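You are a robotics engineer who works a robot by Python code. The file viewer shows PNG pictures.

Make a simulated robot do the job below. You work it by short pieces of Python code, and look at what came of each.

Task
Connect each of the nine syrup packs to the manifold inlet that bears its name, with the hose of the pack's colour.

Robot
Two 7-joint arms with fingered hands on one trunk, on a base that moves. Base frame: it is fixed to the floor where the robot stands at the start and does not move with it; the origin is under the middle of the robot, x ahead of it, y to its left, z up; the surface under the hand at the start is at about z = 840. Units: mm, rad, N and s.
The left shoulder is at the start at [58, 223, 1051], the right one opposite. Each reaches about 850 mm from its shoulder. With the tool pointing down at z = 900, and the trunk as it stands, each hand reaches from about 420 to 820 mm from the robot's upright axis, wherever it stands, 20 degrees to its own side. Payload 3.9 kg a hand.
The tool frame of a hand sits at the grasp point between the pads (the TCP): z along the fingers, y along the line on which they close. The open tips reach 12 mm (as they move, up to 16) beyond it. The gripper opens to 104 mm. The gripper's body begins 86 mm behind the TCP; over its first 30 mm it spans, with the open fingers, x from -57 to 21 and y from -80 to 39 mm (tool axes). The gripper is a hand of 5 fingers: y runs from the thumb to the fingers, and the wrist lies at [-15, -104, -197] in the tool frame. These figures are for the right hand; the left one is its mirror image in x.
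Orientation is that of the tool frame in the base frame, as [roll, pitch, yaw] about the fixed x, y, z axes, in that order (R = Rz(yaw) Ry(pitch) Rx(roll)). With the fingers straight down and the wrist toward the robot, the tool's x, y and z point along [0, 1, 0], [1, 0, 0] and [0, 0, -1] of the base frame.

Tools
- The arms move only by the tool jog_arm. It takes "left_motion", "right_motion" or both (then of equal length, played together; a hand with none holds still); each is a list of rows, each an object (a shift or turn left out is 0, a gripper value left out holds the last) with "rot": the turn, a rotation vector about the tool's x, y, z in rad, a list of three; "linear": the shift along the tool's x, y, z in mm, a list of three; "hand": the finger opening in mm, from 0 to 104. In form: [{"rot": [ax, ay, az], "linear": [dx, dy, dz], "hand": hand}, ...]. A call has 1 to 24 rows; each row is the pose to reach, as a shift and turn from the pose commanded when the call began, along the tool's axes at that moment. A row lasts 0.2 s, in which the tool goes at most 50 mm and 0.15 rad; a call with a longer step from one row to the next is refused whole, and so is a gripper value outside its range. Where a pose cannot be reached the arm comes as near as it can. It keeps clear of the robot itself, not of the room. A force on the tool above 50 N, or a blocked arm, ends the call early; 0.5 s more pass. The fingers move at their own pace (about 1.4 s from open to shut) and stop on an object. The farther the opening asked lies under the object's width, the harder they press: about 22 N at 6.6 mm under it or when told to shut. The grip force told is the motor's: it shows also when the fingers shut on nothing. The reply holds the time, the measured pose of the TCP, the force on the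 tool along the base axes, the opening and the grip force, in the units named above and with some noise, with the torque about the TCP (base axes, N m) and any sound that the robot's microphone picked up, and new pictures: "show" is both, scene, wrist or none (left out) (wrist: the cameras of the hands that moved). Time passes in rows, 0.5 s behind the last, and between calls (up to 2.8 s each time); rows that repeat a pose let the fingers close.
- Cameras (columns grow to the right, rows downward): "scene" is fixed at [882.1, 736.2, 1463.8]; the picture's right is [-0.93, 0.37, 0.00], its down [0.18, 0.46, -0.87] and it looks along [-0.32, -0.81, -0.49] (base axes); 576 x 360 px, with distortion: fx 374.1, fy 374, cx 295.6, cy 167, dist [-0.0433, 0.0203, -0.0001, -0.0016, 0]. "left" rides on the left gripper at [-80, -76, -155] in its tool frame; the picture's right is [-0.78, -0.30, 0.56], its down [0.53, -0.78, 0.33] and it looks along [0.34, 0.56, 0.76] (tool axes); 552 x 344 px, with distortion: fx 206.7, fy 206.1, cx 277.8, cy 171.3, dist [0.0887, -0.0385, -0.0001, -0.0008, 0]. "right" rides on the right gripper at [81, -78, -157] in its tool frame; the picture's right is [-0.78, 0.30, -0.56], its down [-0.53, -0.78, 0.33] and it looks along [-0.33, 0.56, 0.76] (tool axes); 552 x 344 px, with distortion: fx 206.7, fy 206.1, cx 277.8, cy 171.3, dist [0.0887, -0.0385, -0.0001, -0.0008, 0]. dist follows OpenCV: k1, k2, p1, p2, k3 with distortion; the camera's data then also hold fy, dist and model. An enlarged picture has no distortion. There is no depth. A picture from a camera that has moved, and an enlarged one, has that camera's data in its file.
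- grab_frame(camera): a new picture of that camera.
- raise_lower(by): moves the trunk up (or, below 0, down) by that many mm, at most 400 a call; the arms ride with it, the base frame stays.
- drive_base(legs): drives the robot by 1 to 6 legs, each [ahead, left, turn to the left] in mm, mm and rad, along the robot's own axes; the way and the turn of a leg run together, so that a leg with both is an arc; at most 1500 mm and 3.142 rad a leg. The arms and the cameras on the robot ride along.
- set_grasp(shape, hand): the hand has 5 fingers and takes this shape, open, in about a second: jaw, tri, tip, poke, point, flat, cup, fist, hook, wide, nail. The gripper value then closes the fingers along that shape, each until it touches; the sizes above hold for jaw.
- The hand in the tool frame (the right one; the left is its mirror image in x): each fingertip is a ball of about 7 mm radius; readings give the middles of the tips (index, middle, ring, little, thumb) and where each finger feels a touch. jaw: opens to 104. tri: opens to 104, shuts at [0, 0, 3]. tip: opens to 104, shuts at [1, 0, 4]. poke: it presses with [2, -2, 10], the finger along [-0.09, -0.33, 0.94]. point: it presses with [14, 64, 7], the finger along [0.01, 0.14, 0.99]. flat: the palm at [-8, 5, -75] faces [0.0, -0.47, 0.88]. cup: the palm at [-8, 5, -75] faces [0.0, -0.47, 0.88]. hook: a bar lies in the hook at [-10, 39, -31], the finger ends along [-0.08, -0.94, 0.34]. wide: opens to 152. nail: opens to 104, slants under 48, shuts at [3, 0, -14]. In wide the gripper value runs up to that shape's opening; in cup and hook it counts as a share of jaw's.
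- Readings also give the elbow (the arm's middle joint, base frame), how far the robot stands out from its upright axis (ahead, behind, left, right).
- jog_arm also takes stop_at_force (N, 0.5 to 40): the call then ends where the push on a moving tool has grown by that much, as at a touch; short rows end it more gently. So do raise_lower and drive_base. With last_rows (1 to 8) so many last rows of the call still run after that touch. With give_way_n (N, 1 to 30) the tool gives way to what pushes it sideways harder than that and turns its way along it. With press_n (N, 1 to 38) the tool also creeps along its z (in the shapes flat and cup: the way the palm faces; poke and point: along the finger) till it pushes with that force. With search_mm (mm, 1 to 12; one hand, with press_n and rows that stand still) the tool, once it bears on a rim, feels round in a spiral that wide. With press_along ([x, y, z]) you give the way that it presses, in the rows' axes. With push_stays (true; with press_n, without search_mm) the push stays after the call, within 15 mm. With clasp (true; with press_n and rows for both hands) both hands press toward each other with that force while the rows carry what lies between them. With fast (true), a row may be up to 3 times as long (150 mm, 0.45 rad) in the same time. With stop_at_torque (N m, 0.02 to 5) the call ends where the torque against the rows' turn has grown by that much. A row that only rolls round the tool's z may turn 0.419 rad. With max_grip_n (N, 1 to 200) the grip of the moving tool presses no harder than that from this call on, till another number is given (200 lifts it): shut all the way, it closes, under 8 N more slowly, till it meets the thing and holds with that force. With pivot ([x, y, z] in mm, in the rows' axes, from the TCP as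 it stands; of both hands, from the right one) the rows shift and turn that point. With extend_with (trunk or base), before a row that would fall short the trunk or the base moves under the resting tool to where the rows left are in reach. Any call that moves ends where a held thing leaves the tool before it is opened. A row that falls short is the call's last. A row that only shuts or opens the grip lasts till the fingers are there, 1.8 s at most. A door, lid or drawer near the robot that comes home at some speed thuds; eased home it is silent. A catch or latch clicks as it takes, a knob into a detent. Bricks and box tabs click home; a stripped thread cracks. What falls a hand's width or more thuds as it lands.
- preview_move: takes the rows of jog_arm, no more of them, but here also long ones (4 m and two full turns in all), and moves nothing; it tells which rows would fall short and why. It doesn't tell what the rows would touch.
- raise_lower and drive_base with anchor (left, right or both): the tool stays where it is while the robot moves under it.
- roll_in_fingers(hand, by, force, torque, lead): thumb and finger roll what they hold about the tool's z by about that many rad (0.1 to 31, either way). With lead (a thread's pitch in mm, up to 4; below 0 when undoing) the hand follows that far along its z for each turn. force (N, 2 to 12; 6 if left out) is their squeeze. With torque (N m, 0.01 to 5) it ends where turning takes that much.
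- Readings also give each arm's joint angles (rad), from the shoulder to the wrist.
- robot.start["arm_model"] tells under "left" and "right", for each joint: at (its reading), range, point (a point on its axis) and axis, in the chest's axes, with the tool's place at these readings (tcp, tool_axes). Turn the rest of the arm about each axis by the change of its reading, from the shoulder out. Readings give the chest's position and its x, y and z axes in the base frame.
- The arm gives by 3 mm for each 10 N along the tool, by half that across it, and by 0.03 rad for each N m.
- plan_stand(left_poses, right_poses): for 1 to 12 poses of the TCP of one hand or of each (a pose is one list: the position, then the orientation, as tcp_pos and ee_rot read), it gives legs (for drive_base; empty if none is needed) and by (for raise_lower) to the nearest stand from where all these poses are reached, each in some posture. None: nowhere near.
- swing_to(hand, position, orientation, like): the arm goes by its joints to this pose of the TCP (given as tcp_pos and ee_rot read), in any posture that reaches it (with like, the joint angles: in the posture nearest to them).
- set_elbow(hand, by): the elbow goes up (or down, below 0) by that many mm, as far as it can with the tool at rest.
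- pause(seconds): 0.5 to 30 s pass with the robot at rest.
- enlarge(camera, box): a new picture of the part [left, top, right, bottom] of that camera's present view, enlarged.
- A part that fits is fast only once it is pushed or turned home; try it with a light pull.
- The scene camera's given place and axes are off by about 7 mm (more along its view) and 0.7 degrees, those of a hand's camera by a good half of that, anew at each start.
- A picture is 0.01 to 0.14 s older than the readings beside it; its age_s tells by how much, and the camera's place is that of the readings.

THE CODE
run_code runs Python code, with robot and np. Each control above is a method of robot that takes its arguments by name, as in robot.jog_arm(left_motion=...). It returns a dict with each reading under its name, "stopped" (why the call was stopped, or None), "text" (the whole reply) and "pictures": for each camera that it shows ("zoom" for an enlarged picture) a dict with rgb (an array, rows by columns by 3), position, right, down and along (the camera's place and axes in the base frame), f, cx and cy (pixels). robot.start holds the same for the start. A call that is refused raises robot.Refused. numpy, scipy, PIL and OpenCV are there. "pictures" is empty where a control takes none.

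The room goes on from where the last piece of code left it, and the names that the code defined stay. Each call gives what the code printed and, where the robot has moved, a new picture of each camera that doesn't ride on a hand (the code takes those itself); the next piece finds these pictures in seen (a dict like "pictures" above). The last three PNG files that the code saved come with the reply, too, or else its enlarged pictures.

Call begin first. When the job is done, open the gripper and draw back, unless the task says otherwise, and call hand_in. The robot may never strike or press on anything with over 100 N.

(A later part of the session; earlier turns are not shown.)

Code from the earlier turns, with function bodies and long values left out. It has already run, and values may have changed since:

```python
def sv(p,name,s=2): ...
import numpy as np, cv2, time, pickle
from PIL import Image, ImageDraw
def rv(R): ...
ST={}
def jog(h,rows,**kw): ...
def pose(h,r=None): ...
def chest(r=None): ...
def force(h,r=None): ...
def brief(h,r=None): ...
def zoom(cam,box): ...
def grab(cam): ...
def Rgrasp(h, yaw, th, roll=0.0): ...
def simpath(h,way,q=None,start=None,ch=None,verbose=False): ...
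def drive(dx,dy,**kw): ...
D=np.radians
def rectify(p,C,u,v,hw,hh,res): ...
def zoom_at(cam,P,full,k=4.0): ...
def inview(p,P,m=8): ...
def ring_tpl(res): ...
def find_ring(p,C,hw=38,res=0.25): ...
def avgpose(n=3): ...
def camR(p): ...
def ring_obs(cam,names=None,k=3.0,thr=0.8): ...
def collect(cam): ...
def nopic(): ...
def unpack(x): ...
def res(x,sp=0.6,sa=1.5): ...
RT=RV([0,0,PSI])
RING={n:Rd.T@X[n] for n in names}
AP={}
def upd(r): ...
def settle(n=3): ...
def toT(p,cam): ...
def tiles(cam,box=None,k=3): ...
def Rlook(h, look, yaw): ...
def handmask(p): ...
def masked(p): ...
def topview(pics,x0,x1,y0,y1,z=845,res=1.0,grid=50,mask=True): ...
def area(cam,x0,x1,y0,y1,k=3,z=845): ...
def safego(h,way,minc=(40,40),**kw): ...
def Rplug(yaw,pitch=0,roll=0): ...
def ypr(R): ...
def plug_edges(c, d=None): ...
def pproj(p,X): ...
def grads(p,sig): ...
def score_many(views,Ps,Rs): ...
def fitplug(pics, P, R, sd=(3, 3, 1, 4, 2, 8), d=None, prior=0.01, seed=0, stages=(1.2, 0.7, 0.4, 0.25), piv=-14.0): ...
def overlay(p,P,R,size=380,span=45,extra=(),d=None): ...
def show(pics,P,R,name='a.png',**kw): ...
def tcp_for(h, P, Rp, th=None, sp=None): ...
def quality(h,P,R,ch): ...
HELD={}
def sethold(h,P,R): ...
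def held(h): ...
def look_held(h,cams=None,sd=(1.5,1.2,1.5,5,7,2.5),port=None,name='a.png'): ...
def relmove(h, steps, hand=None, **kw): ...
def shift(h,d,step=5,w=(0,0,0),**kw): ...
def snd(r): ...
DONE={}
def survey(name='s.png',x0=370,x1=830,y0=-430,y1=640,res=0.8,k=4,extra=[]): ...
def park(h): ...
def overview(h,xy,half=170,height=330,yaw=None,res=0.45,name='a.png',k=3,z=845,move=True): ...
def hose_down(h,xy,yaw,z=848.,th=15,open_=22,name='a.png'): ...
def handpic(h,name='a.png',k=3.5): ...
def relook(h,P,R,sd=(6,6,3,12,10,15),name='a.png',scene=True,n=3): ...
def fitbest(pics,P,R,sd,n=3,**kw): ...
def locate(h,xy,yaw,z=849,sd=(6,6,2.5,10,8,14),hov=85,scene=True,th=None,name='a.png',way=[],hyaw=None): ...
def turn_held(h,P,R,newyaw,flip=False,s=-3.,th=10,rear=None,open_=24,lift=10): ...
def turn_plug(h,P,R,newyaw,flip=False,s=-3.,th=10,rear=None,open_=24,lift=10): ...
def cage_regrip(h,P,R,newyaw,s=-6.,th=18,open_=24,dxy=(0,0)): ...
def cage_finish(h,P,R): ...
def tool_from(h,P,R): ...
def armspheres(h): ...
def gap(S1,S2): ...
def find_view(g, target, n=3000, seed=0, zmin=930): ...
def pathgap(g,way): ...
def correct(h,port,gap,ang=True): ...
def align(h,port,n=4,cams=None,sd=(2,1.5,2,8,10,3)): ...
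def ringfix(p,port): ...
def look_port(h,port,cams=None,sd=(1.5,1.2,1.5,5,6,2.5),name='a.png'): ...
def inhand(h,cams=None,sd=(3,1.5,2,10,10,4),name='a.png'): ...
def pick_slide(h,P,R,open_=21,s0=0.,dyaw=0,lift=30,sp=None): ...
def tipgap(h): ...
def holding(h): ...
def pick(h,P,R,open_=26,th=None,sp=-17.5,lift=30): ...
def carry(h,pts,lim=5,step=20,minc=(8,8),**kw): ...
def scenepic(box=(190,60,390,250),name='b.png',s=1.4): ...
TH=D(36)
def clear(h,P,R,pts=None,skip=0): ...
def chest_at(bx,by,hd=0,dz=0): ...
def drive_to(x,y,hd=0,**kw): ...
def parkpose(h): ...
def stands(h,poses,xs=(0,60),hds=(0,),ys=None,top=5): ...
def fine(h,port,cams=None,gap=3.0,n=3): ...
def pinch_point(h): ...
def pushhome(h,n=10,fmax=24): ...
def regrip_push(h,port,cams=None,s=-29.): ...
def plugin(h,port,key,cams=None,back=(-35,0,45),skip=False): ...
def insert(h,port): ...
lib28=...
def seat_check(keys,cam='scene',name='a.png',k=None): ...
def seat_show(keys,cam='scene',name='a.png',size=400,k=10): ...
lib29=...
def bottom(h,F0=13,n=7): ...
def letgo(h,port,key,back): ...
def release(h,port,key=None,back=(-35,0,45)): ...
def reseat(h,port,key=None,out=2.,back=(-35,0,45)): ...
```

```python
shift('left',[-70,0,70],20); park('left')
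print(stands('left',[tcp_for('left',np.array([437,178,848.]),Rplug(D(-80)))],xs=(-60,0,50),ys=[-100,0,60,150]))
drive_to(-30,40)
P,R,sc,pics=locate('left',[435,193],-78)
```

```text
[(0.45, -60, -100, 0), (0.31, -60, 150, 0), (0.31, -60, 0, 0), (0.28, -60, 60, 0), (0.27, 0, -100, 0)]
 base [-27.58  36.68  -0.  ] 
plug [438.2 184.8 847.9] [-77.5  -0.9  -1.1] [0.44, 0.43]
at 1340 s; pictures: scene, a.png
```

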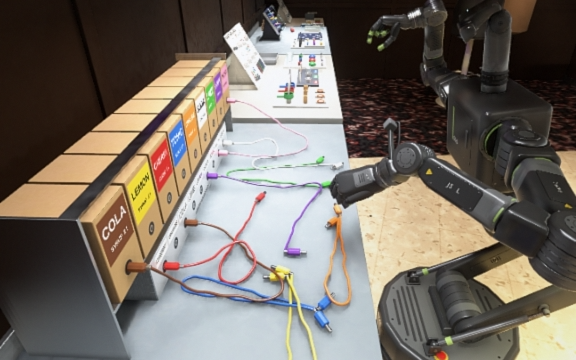

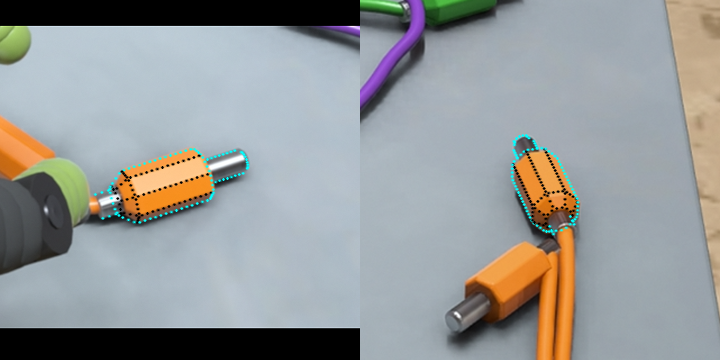

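```python
port=RING['m_orange']
if pick('left',P,R,open_=24) and carry('left',[(470,200,950,-70,10),(560,280,1020,-40,10)],lim=4):
    drive_to(50,50)
    if carry('left',[(720,370,960,0),(755,port[1],905,0),(789,port[1],port[2],0)],lim=4): ok=plugin('left',port,'m_orange')
```

```text
down [ 0.3 -0.6  2.6] [-0.4 -0.8  1.8] stopped
 grip 26.2 12.6 10.0 [[-0.7, 7.7, 4.5], None, None, None, [-0.6, -8.6, 3.0]]
 lifted [ 0.7  0.3 -0.3] 25.6
left t 1358.3 pos [ 544.3  293.7 1021.3] F [-0.3 -0.7 -0.5] w 12.4 g 9.7 q [1.71, 1.12, -1.24, 2.1, 0.86, -1.35, 2.14] stop: None
 base [48.19 53.23 -0.  ] 
left t 1370.3 pos [771.  380.9 883.3] F [-0.8 -0.5 -0.7] w 11.8 g 10.0 q [1.6, 0.59, -1.42, 1.24, 0.56, -1.57, 2.42] stop: None
 tip-port [-12.6  -1.7   5.5] ypr [-2.6  9.4 -5.1] [0.37, 0.36] [(1.1, 0.96), (0.2, 0.95)] tilt 37.0
 tip-port [-7.8  0.   1.4] ypr [-0.9  1.7 -4.5] [0.35, 0.32] [(1.1, 0.91), (0.2, 0.93)] tilt 27.7
 tip-port [-6.1 -2.1 -1.5] ypr [-3.1 -0.6 -6.7] [0.31, 0.31] [(0.8, 0.89), (0.1, 0.92)] tilt 27.6
 tip-port [-5.3  0.1 -0.6] ypr [-3.3 -0.7 -7.8] [0.31, 0.32] [(1.2, 0.9), (0.1, 0.93)] tilt 27.6
 tip-port [-5.4  0.3 -0.6] ypr [-2.8 -0.6 -7.9] [0.31, 0.32] [(1.2, 0.9), (0.1, 0.93)] tilt 27.6
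 tip-port [-3.8  0.5 -0.1] ypr [-0.9 -1.5 -7.9] [0.29, 0.32] [(0.9, 0.91), (0.2, 0.87)] tilt 27.6
 entered 2.0 [-2.  -1.2 -0.5] []
 tip-port [-6.4  2.2 -0.5] ypr [ 3.1 -1.8 -7.3] [0.29, 0.31] [(1.0, 0.91), (0.2, 0.93)] tilt 27.6
 tip-port [-3.4 -0.4  0.8] ypr [ 3.5 -0.6 -9.8] [0.29, 0.31] [(0.5, 0.9), (0.3, 0.87)] tilt 27.6
 tip-port [-3.4 -0.2 -0. ] ypr [ 1.7 -0.4 -4.9] [0.33, 0.31] [(0.6, 0.9), (0.2, 0.91)] tilt 27.6
 entered 5.3 [-3.7  0.2  0.2] []
 pushed 17.7 [-11.9  -3.   -0.8] ['heard: snap']
 pull test [ 5.  -0.8 -1.9] [-3.  -0.4 -1.4]
 seated with [-11.2  -2.3  -1.6] [ 0.2 -0.4 -0.2]
at 1410 s; pictures: scene, a.png, b.png
```

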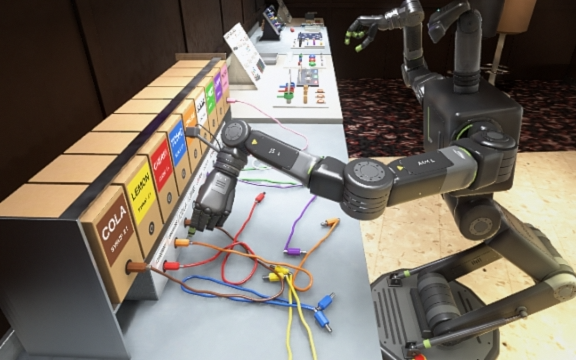

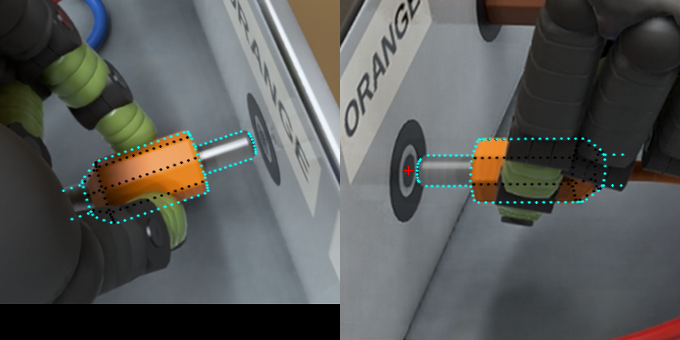

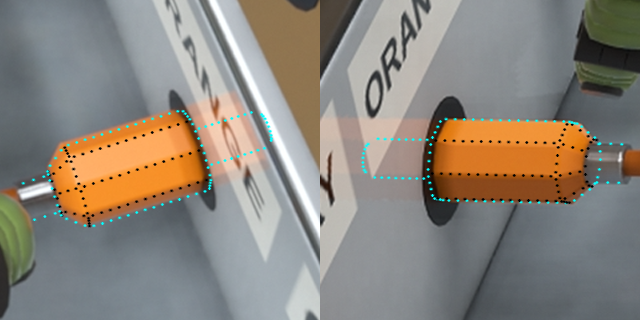

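```python
shift('left',[-70,0,70],20); park('left'); v=survey(res=0.9)
P,R,sc,pics=locate('left',[655,135],-110,th=D(25))
print(stands('left',[tcp_for('left',P,Rplug(D(ypr(R)[0])))],xs=(50,75),ys=[-100,-30,50]))
```

```text
plug [650.  134.3 848. ] [-110.5   -0.4    0.2] [0.47, 0.53]
[(1.05, 50, 50, 0), (1.05, 50, -30, 0), (0.99, 75, -30, 0), (0.95, 75, -100, 0), (0.94, 50, -100, 0)]
at 1420 s; pictures: scene, s.png, a.png
```

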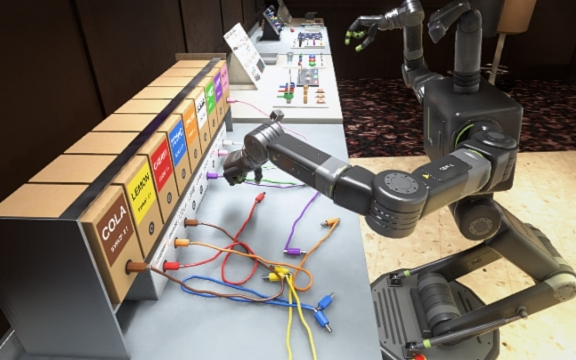

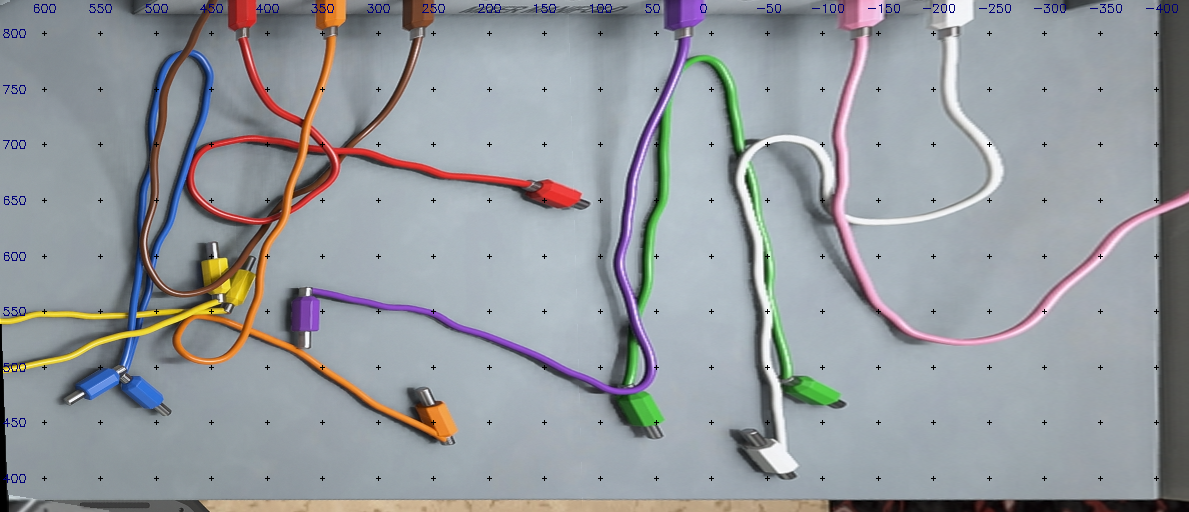

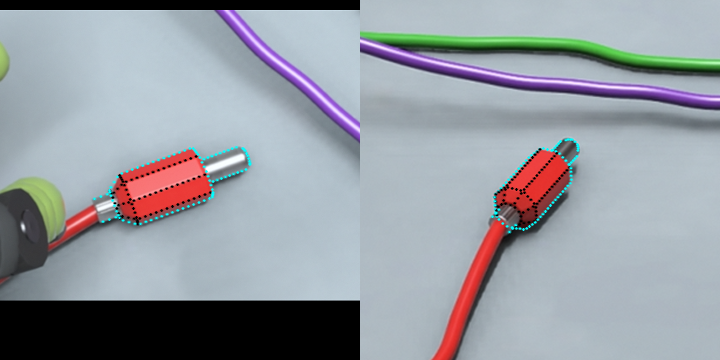

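```python
port=RING['p_cherry']
if pick('left',P,R) and carry('left',[(620,170,960,-90,10),(600,290,1020,-35,10),(690,360,1010,0),(755,port[1],998,0),(789,port[1],port[2],0)],lim=4):
    ok=plugin('left',port,'p_cherry')
```

```text
down [0.  0.6 1.3] [-0.6  1.3  2.8] None
 grip 25.0 8.5 21.3 [[-1.0, 6.5, 4.3], None, None, None, [-0.3, -9.7, 3.8]]
 lifted [ 1.5  0.1 -1. ] 25.2
left t 1446.3 pos [767.8 369.2 998. ] F [-0.3 -0.  -0.6] w 10.1 g 9.8 q [1.88, 0.56, -1.56, 1.21, 0.79, -1.64, 2.35] stop: None
 tip-port [-15.3   1.3   3.5] ypr [ 1.1  6.8 -2.9] [0.43, 0.32] [(0.2, 0.96), (0.0, 0.94)] tilt 36.6
 tip-port [-6.9  0.   1.1] ypr [ 0.1  2.2 -2.3] [0.41, 0.32] [(0.9, 0.89), (0.1, 0.91)] tilt 29.8
 tip-port [-5.3 -0.1 -0.3] ypr [-0.2  2.  -2. ] [0.4, 0.32] [(0.9, 0.87), (0.1, 0.91)] tilt 29.8
 tip-port [-5.3 -0.1 -0.3] ypr [-0.3  2.  -2. ] [0.41, 0.32] [(0.9, 0.87), (0.1, 0.92)] tilt 29.8
 tip-port [-3.2 -0.2 -0.7] ypr [-0.5  1.7 -1.5] [0.39, 0.29] [(0.2, 0.83), (0.1, 0.88)] tilt 29.8
 entered 5.0 [-0.4 -1.5 -0.3] []
 pushed 18.4 [-13.3  -0.9  -1.9] ['heard: snap']
 pull test [ 4.7 -1.3  0.2] [-3.  -0.9 -0.1]
 seated with [-12.1  -1.1   0.1] [-0.4 -0.2  1.3]
at 1481 s; pictures: scene, a.png, b.png
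```

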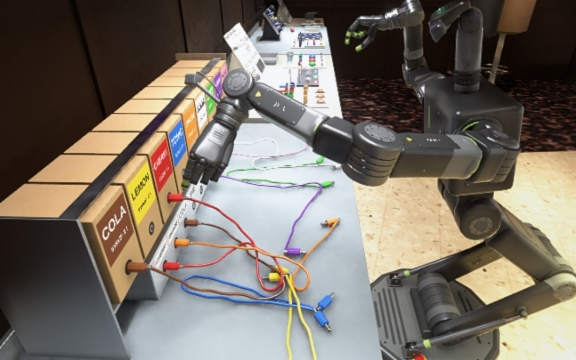

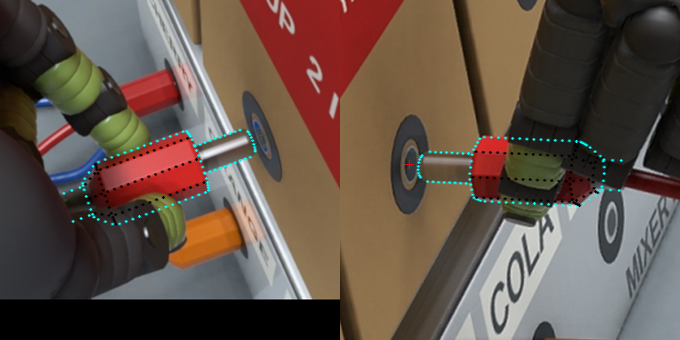

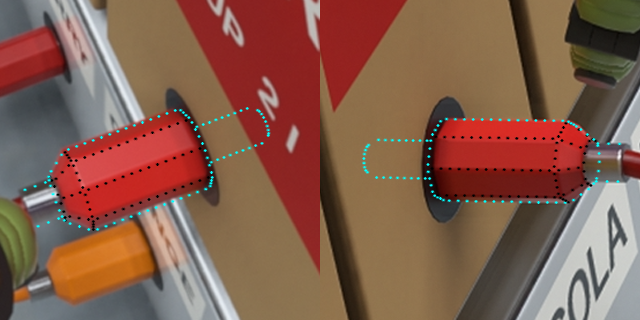

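```python
shift('left',[-70,0,70],20); park('left'); drive_to(20,330)
vA=overview('left',[600,500],210,400,res=0.55,yaw=75)
```

```text
base [ 19.96 327.86  -0.  ]
at 1490 s; pictures: scene, a.png
```

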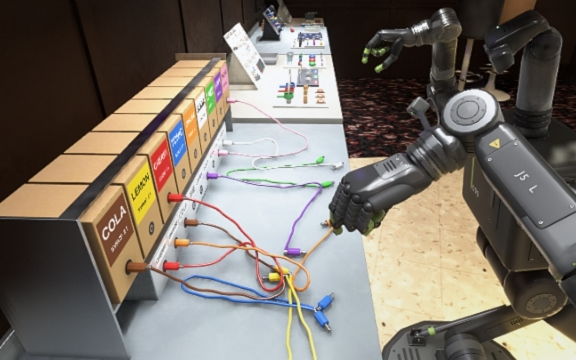

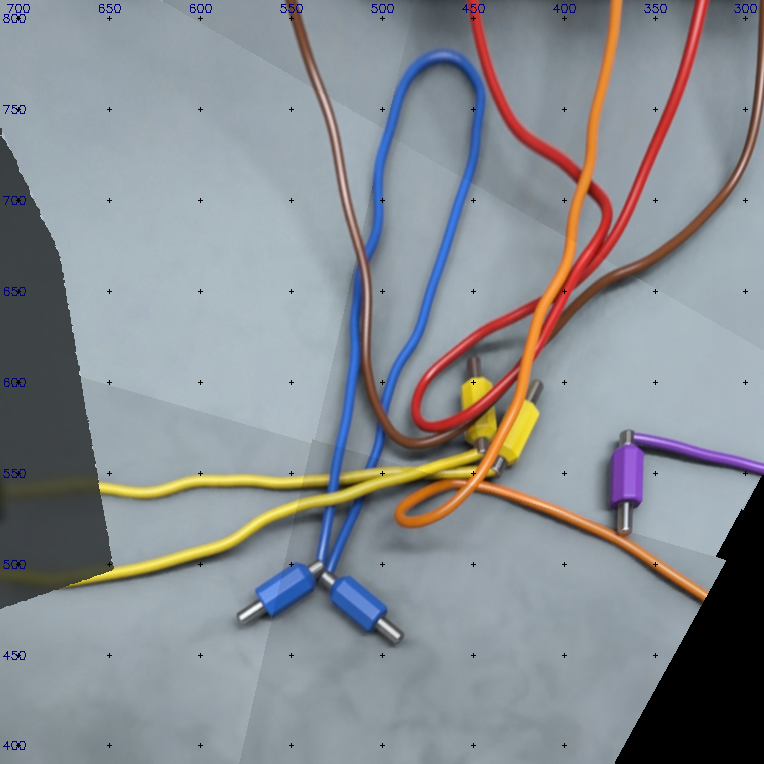

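```python
_=hose_down('left',[526,564],-66,z=847.3,th=15,open_=13)
```

```text
down [ 0.9 -0.3  1.1] [0.3 0.7 3.6]
at 1496 s; pictures: scene, a.png
```

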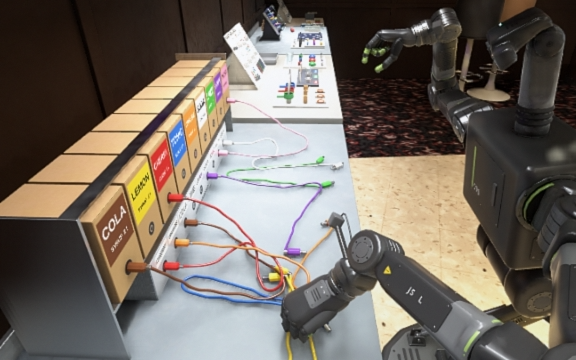

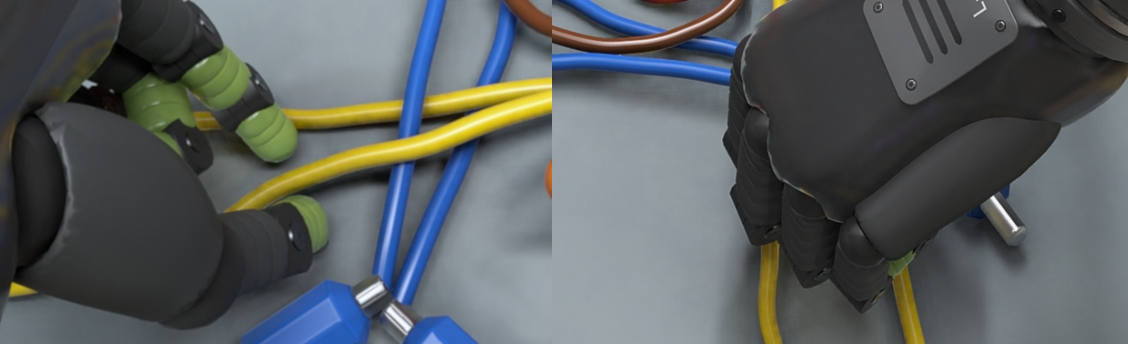

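```python
jog('left',[{'hand':0}]); settle(1); shift('left',[0,0,20],5,stop_at_force=5)
r=safego('left',[([490,600,920],Rgrasp('left',D(-66),D(15))),([490,620,1030],Rgrasp('left',D(-66),D(20)))],minc=(5,20),step=10,stop_at_force=4); brief('left'); sv(grab('left'),'a.png',1.4)
```

```text
left t 1507.4 pos [ 490.3  620.2 1028.8] F [-0.3 -0.7 -0.3] w 0.0 g 10.1 q [2.01, 1.31, -1.42, 2.14, 1.34, -1.41, 1.39] stop: None
at 1508 s; pictures: scene, a.png
```

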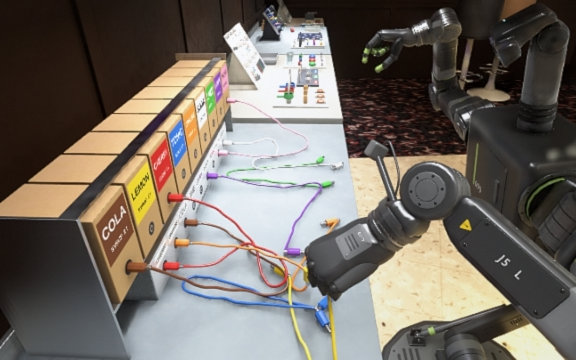

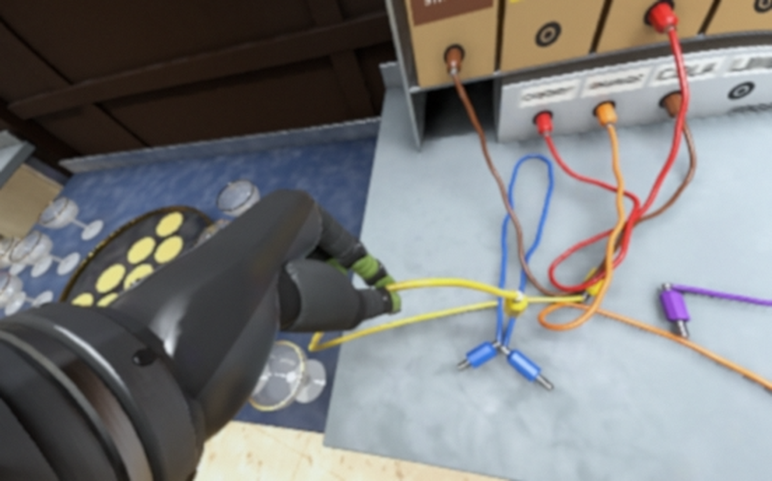

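```python
r=safego('left',[([510,570,1150],Rgrasp('left',D(-66),D(35))),([520,570,1300],Rgrasp('left',D(-66),D(55)))],step=12,stop_at_force=4); brief('left'); scenepic((200,150,400,360),'a.png',1.1)
if not r['bad']: r=safego('left',[([520,590,1430],Rgrasp('left',D(-66),D(75)))],step=12,stop_at_force=4); brief('left'); scenepic((200,150,400,360),'b.png',1.1)
```

```text
left t 1520.8 pos [ 519.6  571.2 1299.5] F [ 1.  -0.  -0.5] w 0.0 g 22.2 q [2.24, 1.05, -1.13, 1.66, 1.63, -1.38, 1.49] stop: None
left t 1527.2 pos [ 521.4  589.4 1430.1] F [-0.   0.8 -0.6] w 0.0 g 9.7 q [2.33, 0.95, -1.03, 1.37, 1.67, -1.29, 1.53] stop: None
at 1528 s; pictures: scene, a.png, b.png
```

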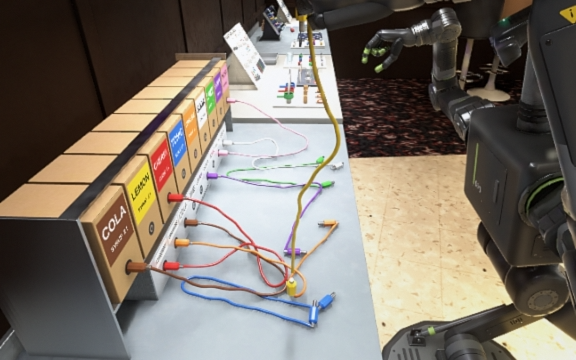

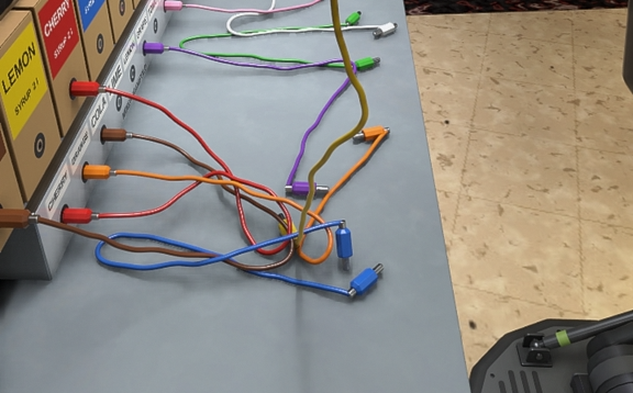

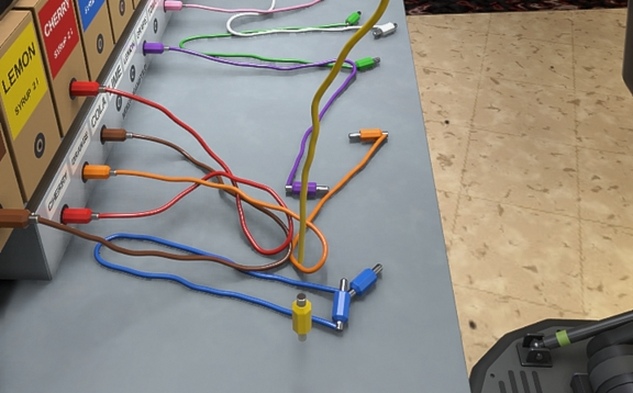

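```python
drive_to(20,400,anchor='left'); upd(robot.pause(seconds=3))
w1=[([500,640,1440],Rgrasp('left',D(-66),D(75)))]
w2=[([480,640,1390],Rgrasp('left',D(-66),D(70))),([620,645,1300],Rgrasp('left',D(-80),D(55))),([690,630,1150],Rgrasp('left',D(-100),D(35))),([650,610,1000],Rgrasp('left',D(-130),D(15)))]
print(simpath('left',w1+w2))
r=safego('left',w1,step=8); upd(robot.pause(seconds=3)); sv(grab('scene'),'b.png',1)
r=safego('left',w2,minc=(20,15),step=12,stop_at_force=4); brief('left'); sv(grab('left'),'a.png',1.4)
```

```text
base [ 18.47 397.5   -0.  ] 
(array([ 1.682,  0.636, -1.067,  1.05 ,  1.708, -1.42 , -0.205]), 0.0, 0.54, array([147,  64]))
left t 1566.3 pos [ 651.3  609.5 1000.9] F [-0.5 -0.2  0.1] w 0.0 g 10.1 q [1.74, 0.66, -1.17, 1.05, 1.79, -1.38, -0.21] stop: None
at 1567 s; pictures: scene, b.png, a.png
```

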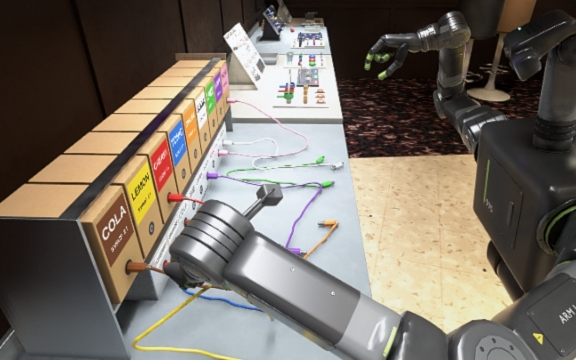

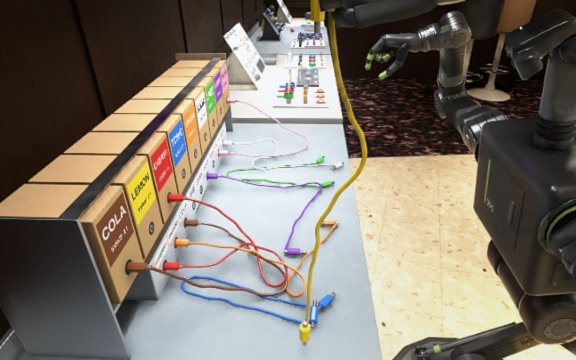

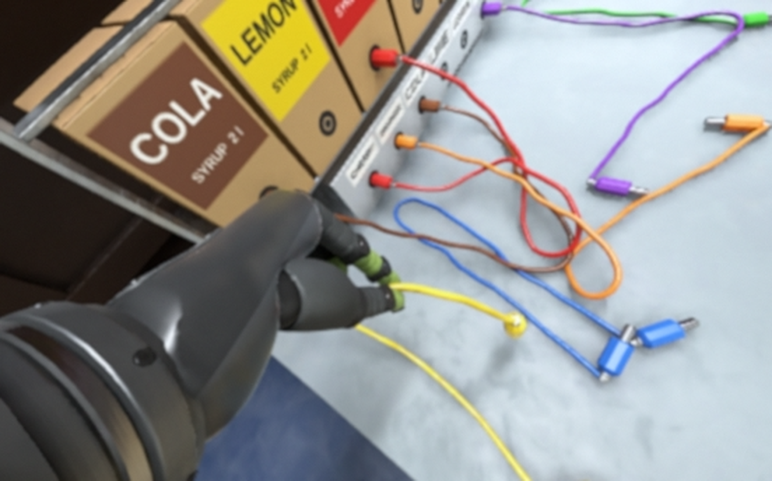

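```python
w2=[([625,635,965],Rgrasp('left',D(-140),D(10))),([640,655,885],Rgrasp('left',D(-145),D(5))),([650,660,868],Rgrasp('left',D(-145),D(5)))]
r=safego('left',w2,minc=(5,10),step=10,stop_at_force=4); brief('left')
jog('left',[{'hand':30}]); upd(robot.pause(seconds=0.5)); shift('left',[-20,0,120],15)
vA=overview('left',[610,580],205,400,res=0.6,yaw=80)
```

```text
left t 1574.3 pos [649.4 660.  869. ] F [ 0.4 -0.   1. ] w 0.0 g 9.9 q [1.52, 0.74, -1.2, 1.06, 1.79, -1.25, -0.7] stop: None
at 1582 s; pictures: scene, a.png
```

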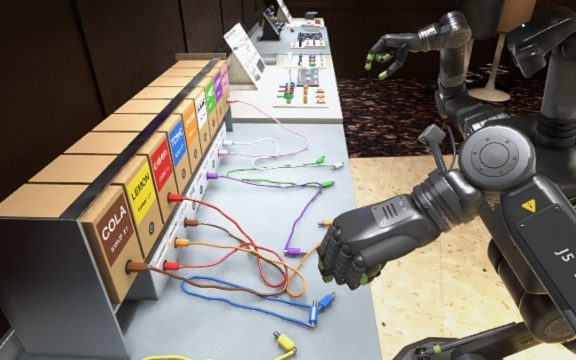

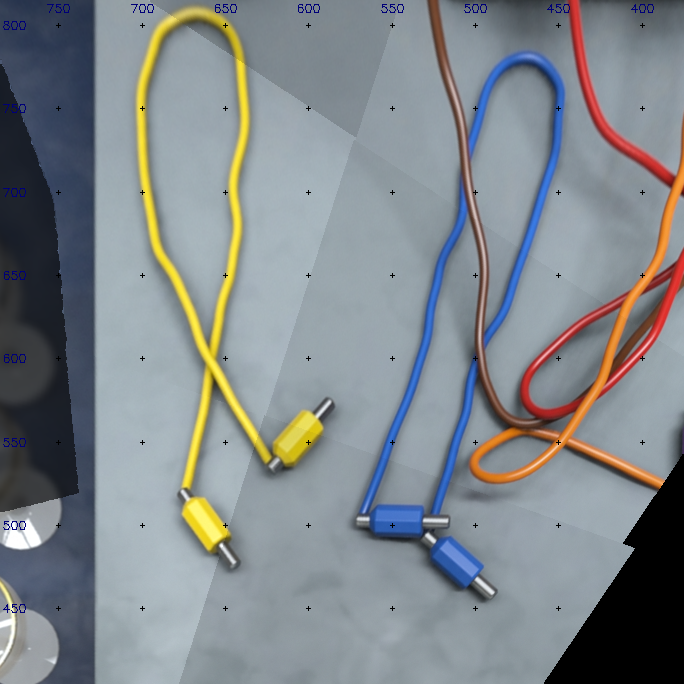

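```python
park('left'); drive_to(70,400)
P,R,sc,pics=locate('right',[546,365],179,th=D(25),hov=100,way=[(np.array([520,150,1100.]),Rgrasp('right',D(110),D(20)))])
print(quality('right',*tcp_for('right',P,Rplug(D(ypr(R)[0]))),chest())[:2])
```

```text
base [ 73.25 399.74   0.  ] 
plug [532.4 368.2 846.8] [178.6  -0.   -0.6] [0.45, 0.45]
(0.39401705839943957, array([ 1.415,  0.341, -1.2  ,  1.06 ,  2.066, -1.613, -0.618]))
at 1592 s; pictures: scene, a.png
```

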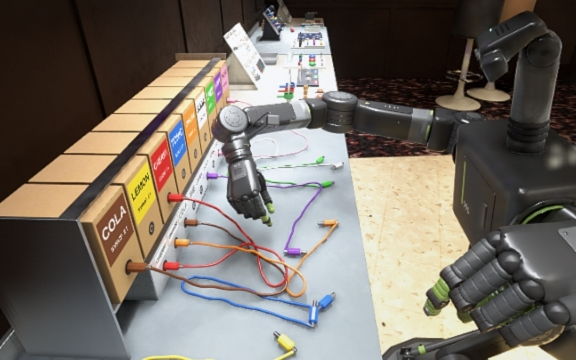

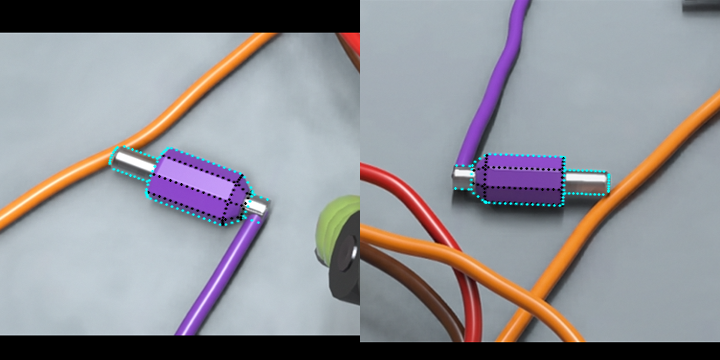

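```python
port=RING['p_grape']
if pick('right',P,R,open_=25) and carry('right',[(535,345,940,160,5),(550,250,1050,100,15),(600,120,1100,45,15)],lim=4):
    drive_to(55,175)
    if carry('right',[(680,-140,1060,10,5),(750,port[1],1000,0),(789,port[1],port[2],0)],lim=4): ok=plugin('right',port,'p_grape')
```

```text
down [0.9 1.4 2.2] [ 0.4 -0.2  4.2] None
 grip 24.9 9.3 21.6 [[0.5, 9.2, 4.4], None, None, None, [0.5, -8.0, 3.0]]
 lifted [-0.1 -0.   0.9] 27.5
!! go ended: stopped in row 2 (right hand): the held thing left the tool; the commanded pose is now the measured one err 322.4 2.198
right t 1601.7 pos [550.8 365.6 891.2] F [-0.9 -0.6 -0.1] w 0.0 g 9.3 q [1.66, 0.41, -1.54, 1.12, 2.4, -1.47, -0.62] stop: stopped in row 2 (right hand): the held thing left the tool; the commanded pose is now the measured one
LOST? 13.974619851716898
at 1602 s; pictures: scene
```

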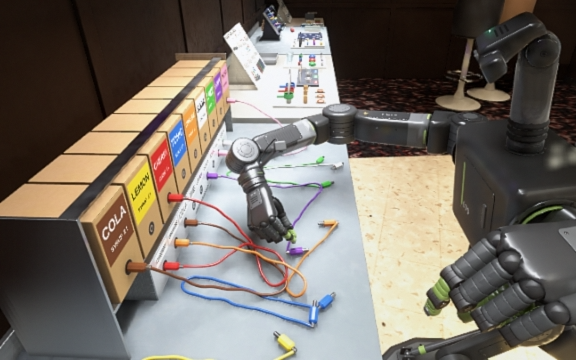

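```python
jog('right',[{'hand':26}]); shift('right',[30,-10,70],10,stop_at_force=4)
P,R,sc,pics=relook('right',P,Rplug(D(175)),sd=(8,8,2,12,6,20)); sv(grab('right'),'b.png',1.2)
```

```text
plug [528.4 362.6 846.6] [-163.5   -3.3    3.6] [0.33, 0.46]
at 1607 s; pictures: scene, a.png, b.png
```

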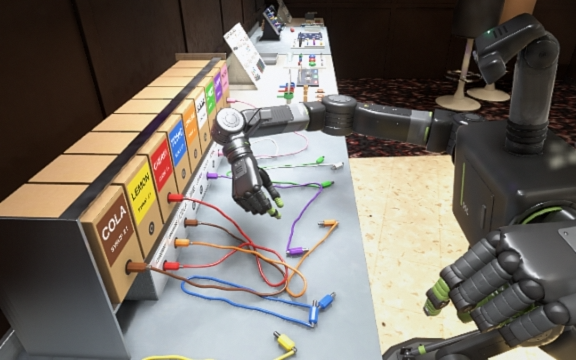

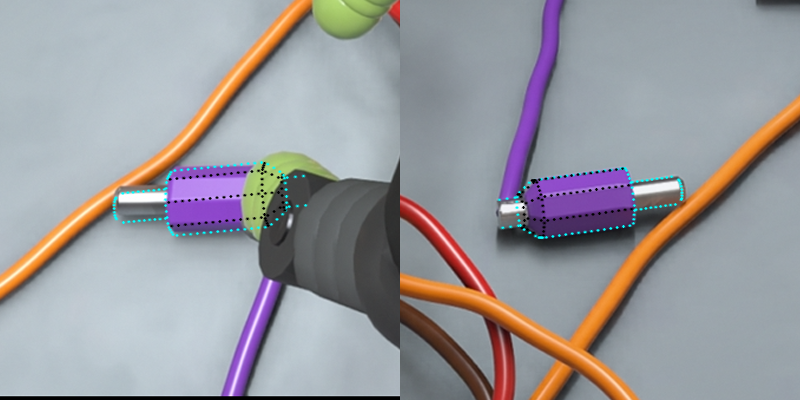

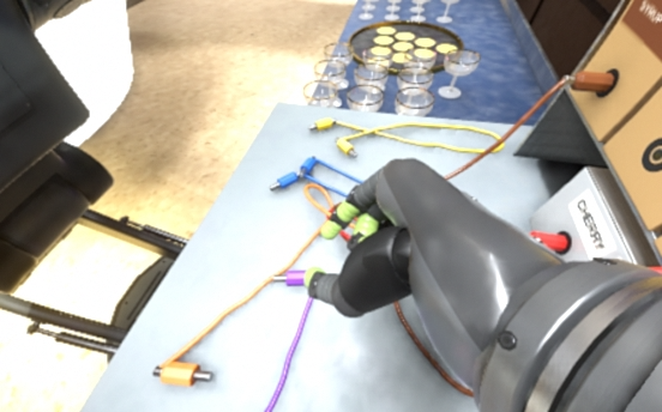

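```python
R=Rplug(D(196.5)); P[2]=848.2
def ypr(R):
    a=R[:,0]; yaw=np.arctan2(a[1],a[0]); pit=np.arcsin(a[2]); M=Rplug(yaw,pit).T@R
    ro=np.arctan2(M[2,1],M[1,1]); return np.degrees([yaw,pit,(ro+np.pi/8)%(np.pi/4)-np.pi/8])
out=turn_plug('right',P,R,55-360,s=-12,th=8,open_=25,lift=25,rear=[615,255])
safego('right',[(pose('right')[0]+[-35,-45,30],Rgrasp('right',D(55),TH))])
P,R,sc,pics=relook('right',*out,sd=(10,10,2,12,6,25))
```

```text
grip 11.2 [-1.2  0.2 -0.5] [[1.5, 6.6, 3.7], None, None, None, [-0.5, -10.5, 2.0]]
plug [634.5 283.6 847.3] [62.4  1.   1.3] [0.46, 0.5]
at 1630 s; pictures: scene, a.png
```

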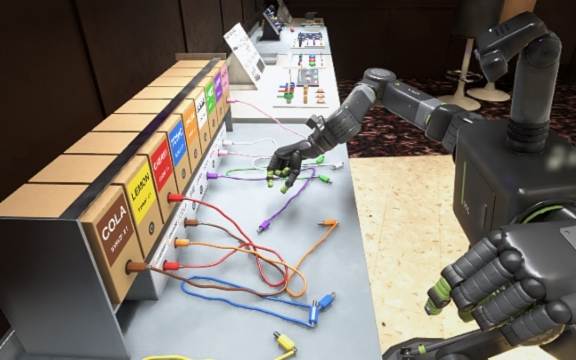

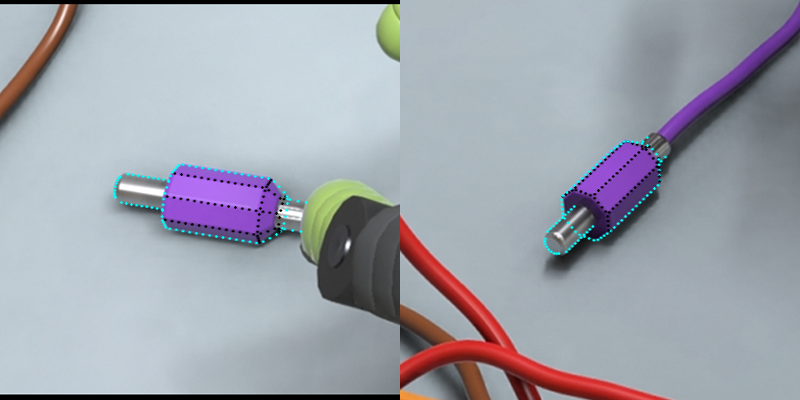

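```python
def holdoff(h):
    t=np.array(ST[h+'_fingertips']); m=(t[0]+t[4])/2; Pp,Rp=HELD[h]; a=Rp[:,0]; e=m-Pp-((m-Pp)@a)*a; return float(np.linalg.norm(e))
if pick('right',P,R,open_=26,lift=20):
    inhand('right',name='c.png')
    if holdoff('right')<2.8 and carry('right',[(630,260,960,60,10),(620,120,1080,35,15)],lim=4):
        drive_to(55,175)
        if carry('right',[(680,-140,1060,10,5),(750,port[1],1000,0),(789,port[1],port[2],0)],lim=4): ok=plugin('right',port,'p_grape')
```

```text
down [ 0.  -0.2  2. ] [ 0.4 -1.   1.9] None
 grip 27.5 9.3 9.7 [[1.2, 7.2, 4.4], None, None, None, [1.6, -10.8, 3.6]]
 lifted [ 0.6  0.8 -0.4] 27.5
 inhand: pinch at -18.3 off axis 3.5 tilt 34.8 skew -2.2 roll 2.0 w 9.2 [0.43, 0.28]
at 1638 s; pictures: scene, c.png
```

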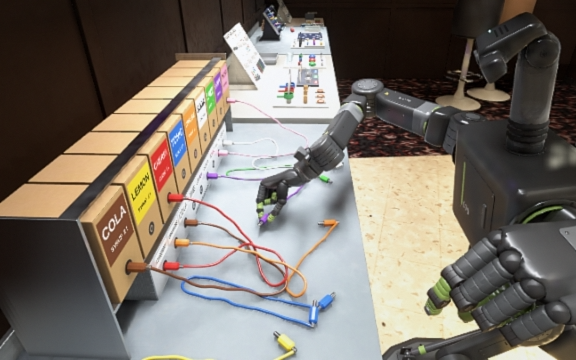

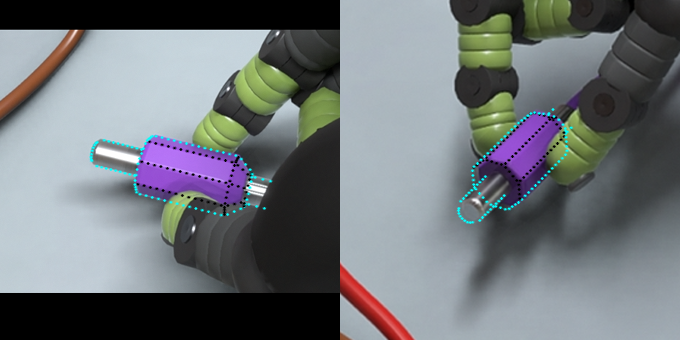

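```python
if carry('right',[(630,260,960,60,10),(620,120,1080,35,15)],lim=4):
    drive_to(55,175)
    if carry('right',[(680,-140,1060,10,5),(750,port[1],1000,0),(789,port[1],port[2],0)],lim=4): ok=plugin('right',port,'p_grape')
```

```text
right t 1649.8 pos [ 601.9  106.4 1079.9] F [-0.9 -0.2 -0.3] w 10.1 g 9.9 q [2.1, 1.26, -1.53, 2.2, 0.98, -1.39, 2.26] stop: None
 base [ 52.26 176.61  -0.  ] 
right t 1661.9 pos [ 769.5 -158.2 1001.5] F [-0.1  0.5  0.1] w 8.4 g 10.0 q [1.94, 0.55, -1.68, 1.15, 0.88, -1.61, 2.36] stop: None
 tip-port [-15.   -1.3  12.7] ypr [-4.7 18.   4.6] [0.47, 0.35] [(1.3, 0.95), (0.1, 0.89)] tilt 34.7
 tip-port [-7.6  0.6  0.9] ypr [-0.6  7.3  3.2] [0.4, 0.35] [(0.3, 0.8), (0.1, 0.89)] tilt 22.0
 tip-port [-6.  -0.1  2.7] ypr [ 0.8 12.9  4.5] [0.38, 0.37] [(0.9, 0.8), (0.1, 0.89)] tilt 22.2
 tip-port [-6.9 -2.   6.1] ypr [-2.4 22.   4.8] [0.38, 0.36] [(1.8, 0.79), (0.2, 0.88)] tilt 22.2
 tip-port [-7.2  0.3 -0.1] ypr [-2.5 23.6  6.4] [0.39, 0.33] [(0.8, 0.82), (0.0, 0.88)] tilt 22.2
align failed
at 1675 s; pictures: scene, a.png
```

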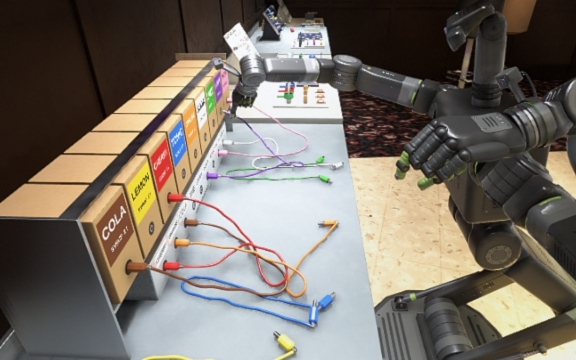

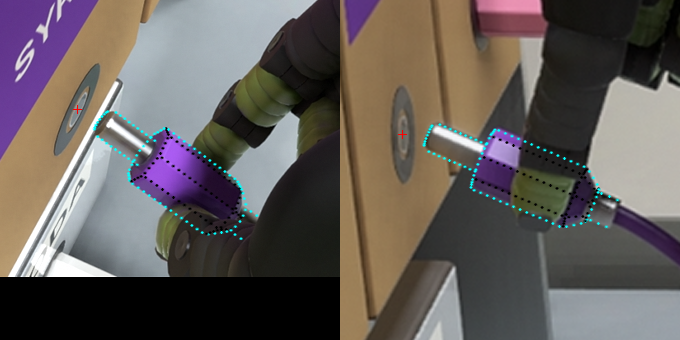

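```python
r=jog('right',[{'hand':0}],max_grip_n=30); print(ST['right_grasp_force'],tipgap('right'))
way=[([710,-150,990],Rgrasp('right',D(5),D(22))),([660,60,960],Rgrasp('right',D(40),D(15))),([655,190,900],Rgrasp('right',D(55),D(10))),([655,195,866],Rgrasp('right',D(55),D(10)))]
r=safego('right',way,minc=(5,5),step=22,astep=0.12); brief('right'); print(tipgap('right')); settle(1); _=handpic('right')
```

```text
9.7 26.913565352810465
right t 1679.9 pos [656.4 196.4 867.5] F [ 1.1 -0.4 -0.5] w 12.3 g 10.0 q [1.79, 0.12, -1.7, 1.39, 1.0, -1.53, 1.98] stop: None
26.913565352810465
at 1681 s; pictures: scene, a.png
```

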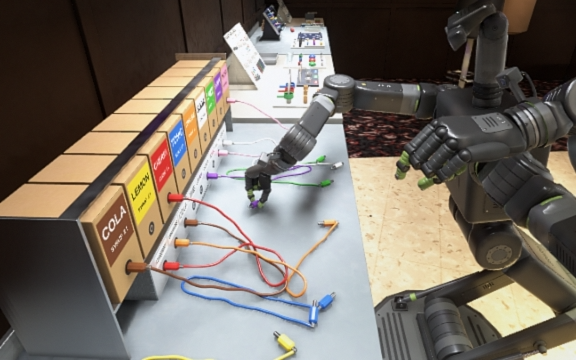

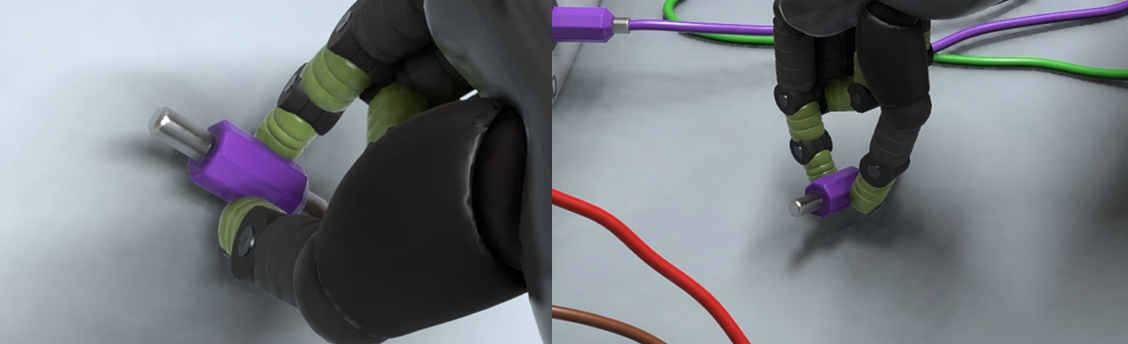

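```python
shift('right',[0,0,-8],3,stop_at_force=3)
for hnd,mg in [(4,200),(0,200),(2,22),(0,22),(0,18),(0,60)]:
    r=jog('right',[{'hand':hnd}],max_grip_n=mg); a=ST['right_grasp_force']; o=[a]
    for i in range(3): upd(robot.pause(seconds=1)); o.append(ST['right_grasp_force'])
    print(hnd,mg,o,round(tipgap('right'),1),ST['right_gripper_width'],force('right').round(1))
```

```text
4 200 [9.4, 9.7, 9.7, 9.7] 25.8 11.8 [-0.4  0.  -0.5]
0 200 [9.8, 9.6, 9.9, 9.5] 25.6 11.5 [0.9 0.4 0.2]
2 22 [9.7, 9.9, 9.9, 9.9] 25.5 11.4 [ 0.3  0.7 -0.3]
0 22 [9.6, 9.9, 10.2, 9.9] 27.2 10.6 [-0.6  0.5 -0.4]
0 18 [8.2, 8.5, 7.8, 8.2] 27.2 10.1 [ 0.4 -0.  -0.3]
0 60 [9.5, 9.6, 10.1, 10.2] 27.2 9.2 [ 0.5 -0.1 -0.2]
at 1703 s; pictures: scene
```

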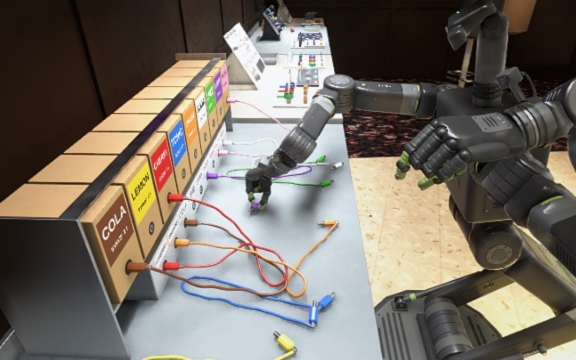

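```python
shift('right',[0,0,-5],2,stop_at_force=2.5); jog('right',[{'hand':28}],max_grip_n=200); upd(robot.pause(seconds=0.5)); shift('right',[0,0,40],10)
drive_to(55,300,anchor='right')
safego('right',[(np.array([625,150,935.]),Rgrasp('right',D(55),TH))],minc=(20,20))
P,R,sc,pics=relook('right',np.array([664,207,848.]),Rplug(D(55)),sd=(10,10,2,12,6,25))
```

```text
base [ 55.18 302.1   -0.  ] 
plug [672.8 234.2 847.2] [84.  -0.   2.7] [0.44, 0.49]
at 1712 s; pictures: scene, a.png
```

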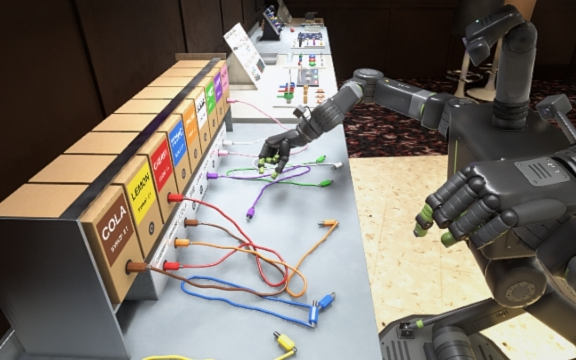

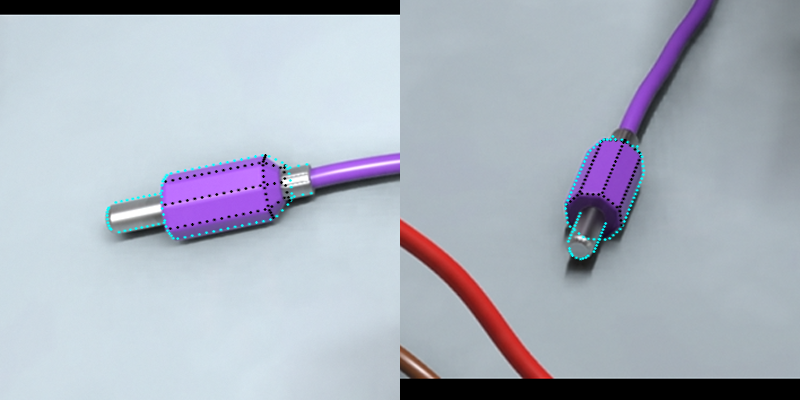

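```python
lib30=r'''
def align(h,port,n=3,cams=None,sd=(2,1.5,2.5,8,12,3)):
    settle(1); P,R,sc=look_port(h,port,cams,sd=sd)
    if min(sc)<0.17: print('poor fit'); return False
    for i in range(n):
        y,p,_=ypr(R); atmin=np.degrees(np.arcsin(AP[h][1][0,2]))<(23 if port[2]>950 else 28)
        big=abs(y)>3.5 or p<-3.5 or (p>3.5 and not atmin)
        correct(h,port,6 if big else 3.5,ang=big)
        if not big: return p<10
        settle(1); P,R,sc=look_port(h,port,cams)
        if min(sc)<0.17: print('poor fit'); return False
    return abs(ypr(R)[0])<6 and abs(ypr(R)[1])<10
'''
open('lib30.py','w').write(lib30); exec(lib30)
if pick('right',P,R,open_=26,lift=20,th=D(41),sp=-20.5):
    inhand('right',name='c.png')
    if carry('right',[(660,200,930,65,5),(630,50,1000,30,5)],lim=4,step=25):
        drive_to(55,175)
        if carry('right',[(700,-150,1000,0,0),(760,port[1],997,0),(789,port[1],port[2],0)],lim=4): ok=plugin('right',port,'p_grape')
```

```text
down [-0.1  0.7  1.4] [0.  0.2 2.4] None
 grip 26.6 10.9 15.5 [[4.1, 7.8, 4.8], None, None, None, [0.8, -9.9, 4.6]]
 lifted [-0.3 -0.  -0.5] 25.0
 inhand: pinch at -19.4 off axis 1.9 tilt 43.2 skew -8.6 roll -4.0 w 9.1 [0.43, 0.47]
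right t 1732.6 pos [ 612.1   40.1 1002.4] F [ 0.4 -0.   0.2] w 9.0 g 10.1 q [1.76, 1.01, -1.43, 2.18, 0.69, -1.66, 2.55] stop: None
 base [ 51.3  170.38   0.  ] 
right t 1742.7 pos [ 766.6 -158.4  998.6] F [-0.6 -0.5 -0.3] w 8.7 g 9.8 q [1.78, 0.56, -1.48, 1.24, 0.62, -1.72, 2.52] stop: None
 tip-port [-15.4   1.2   7.7] ypr [ 1.1 14.1 -3.6] [0.48, 0.37] [(1.4, 0.96), (0.1, 0.89)] tilt 42.6
 tip-port [-6.  -1.4  6.3] ypr [-0.9 10.4  0.2] [0.48, 0.37] [(0.3, 0.82), (0.1, 0.88)] tilt 28.7
 tip-port [-6.4  0.   6.7] ypr [-0.2 14.7  0.2] [0.42, 0.38] [(1.1, 0.68), (0.1, 0.89)] tilt 22.1
align failed
at 1757 s; pictures: scene, c.png, a.png
```

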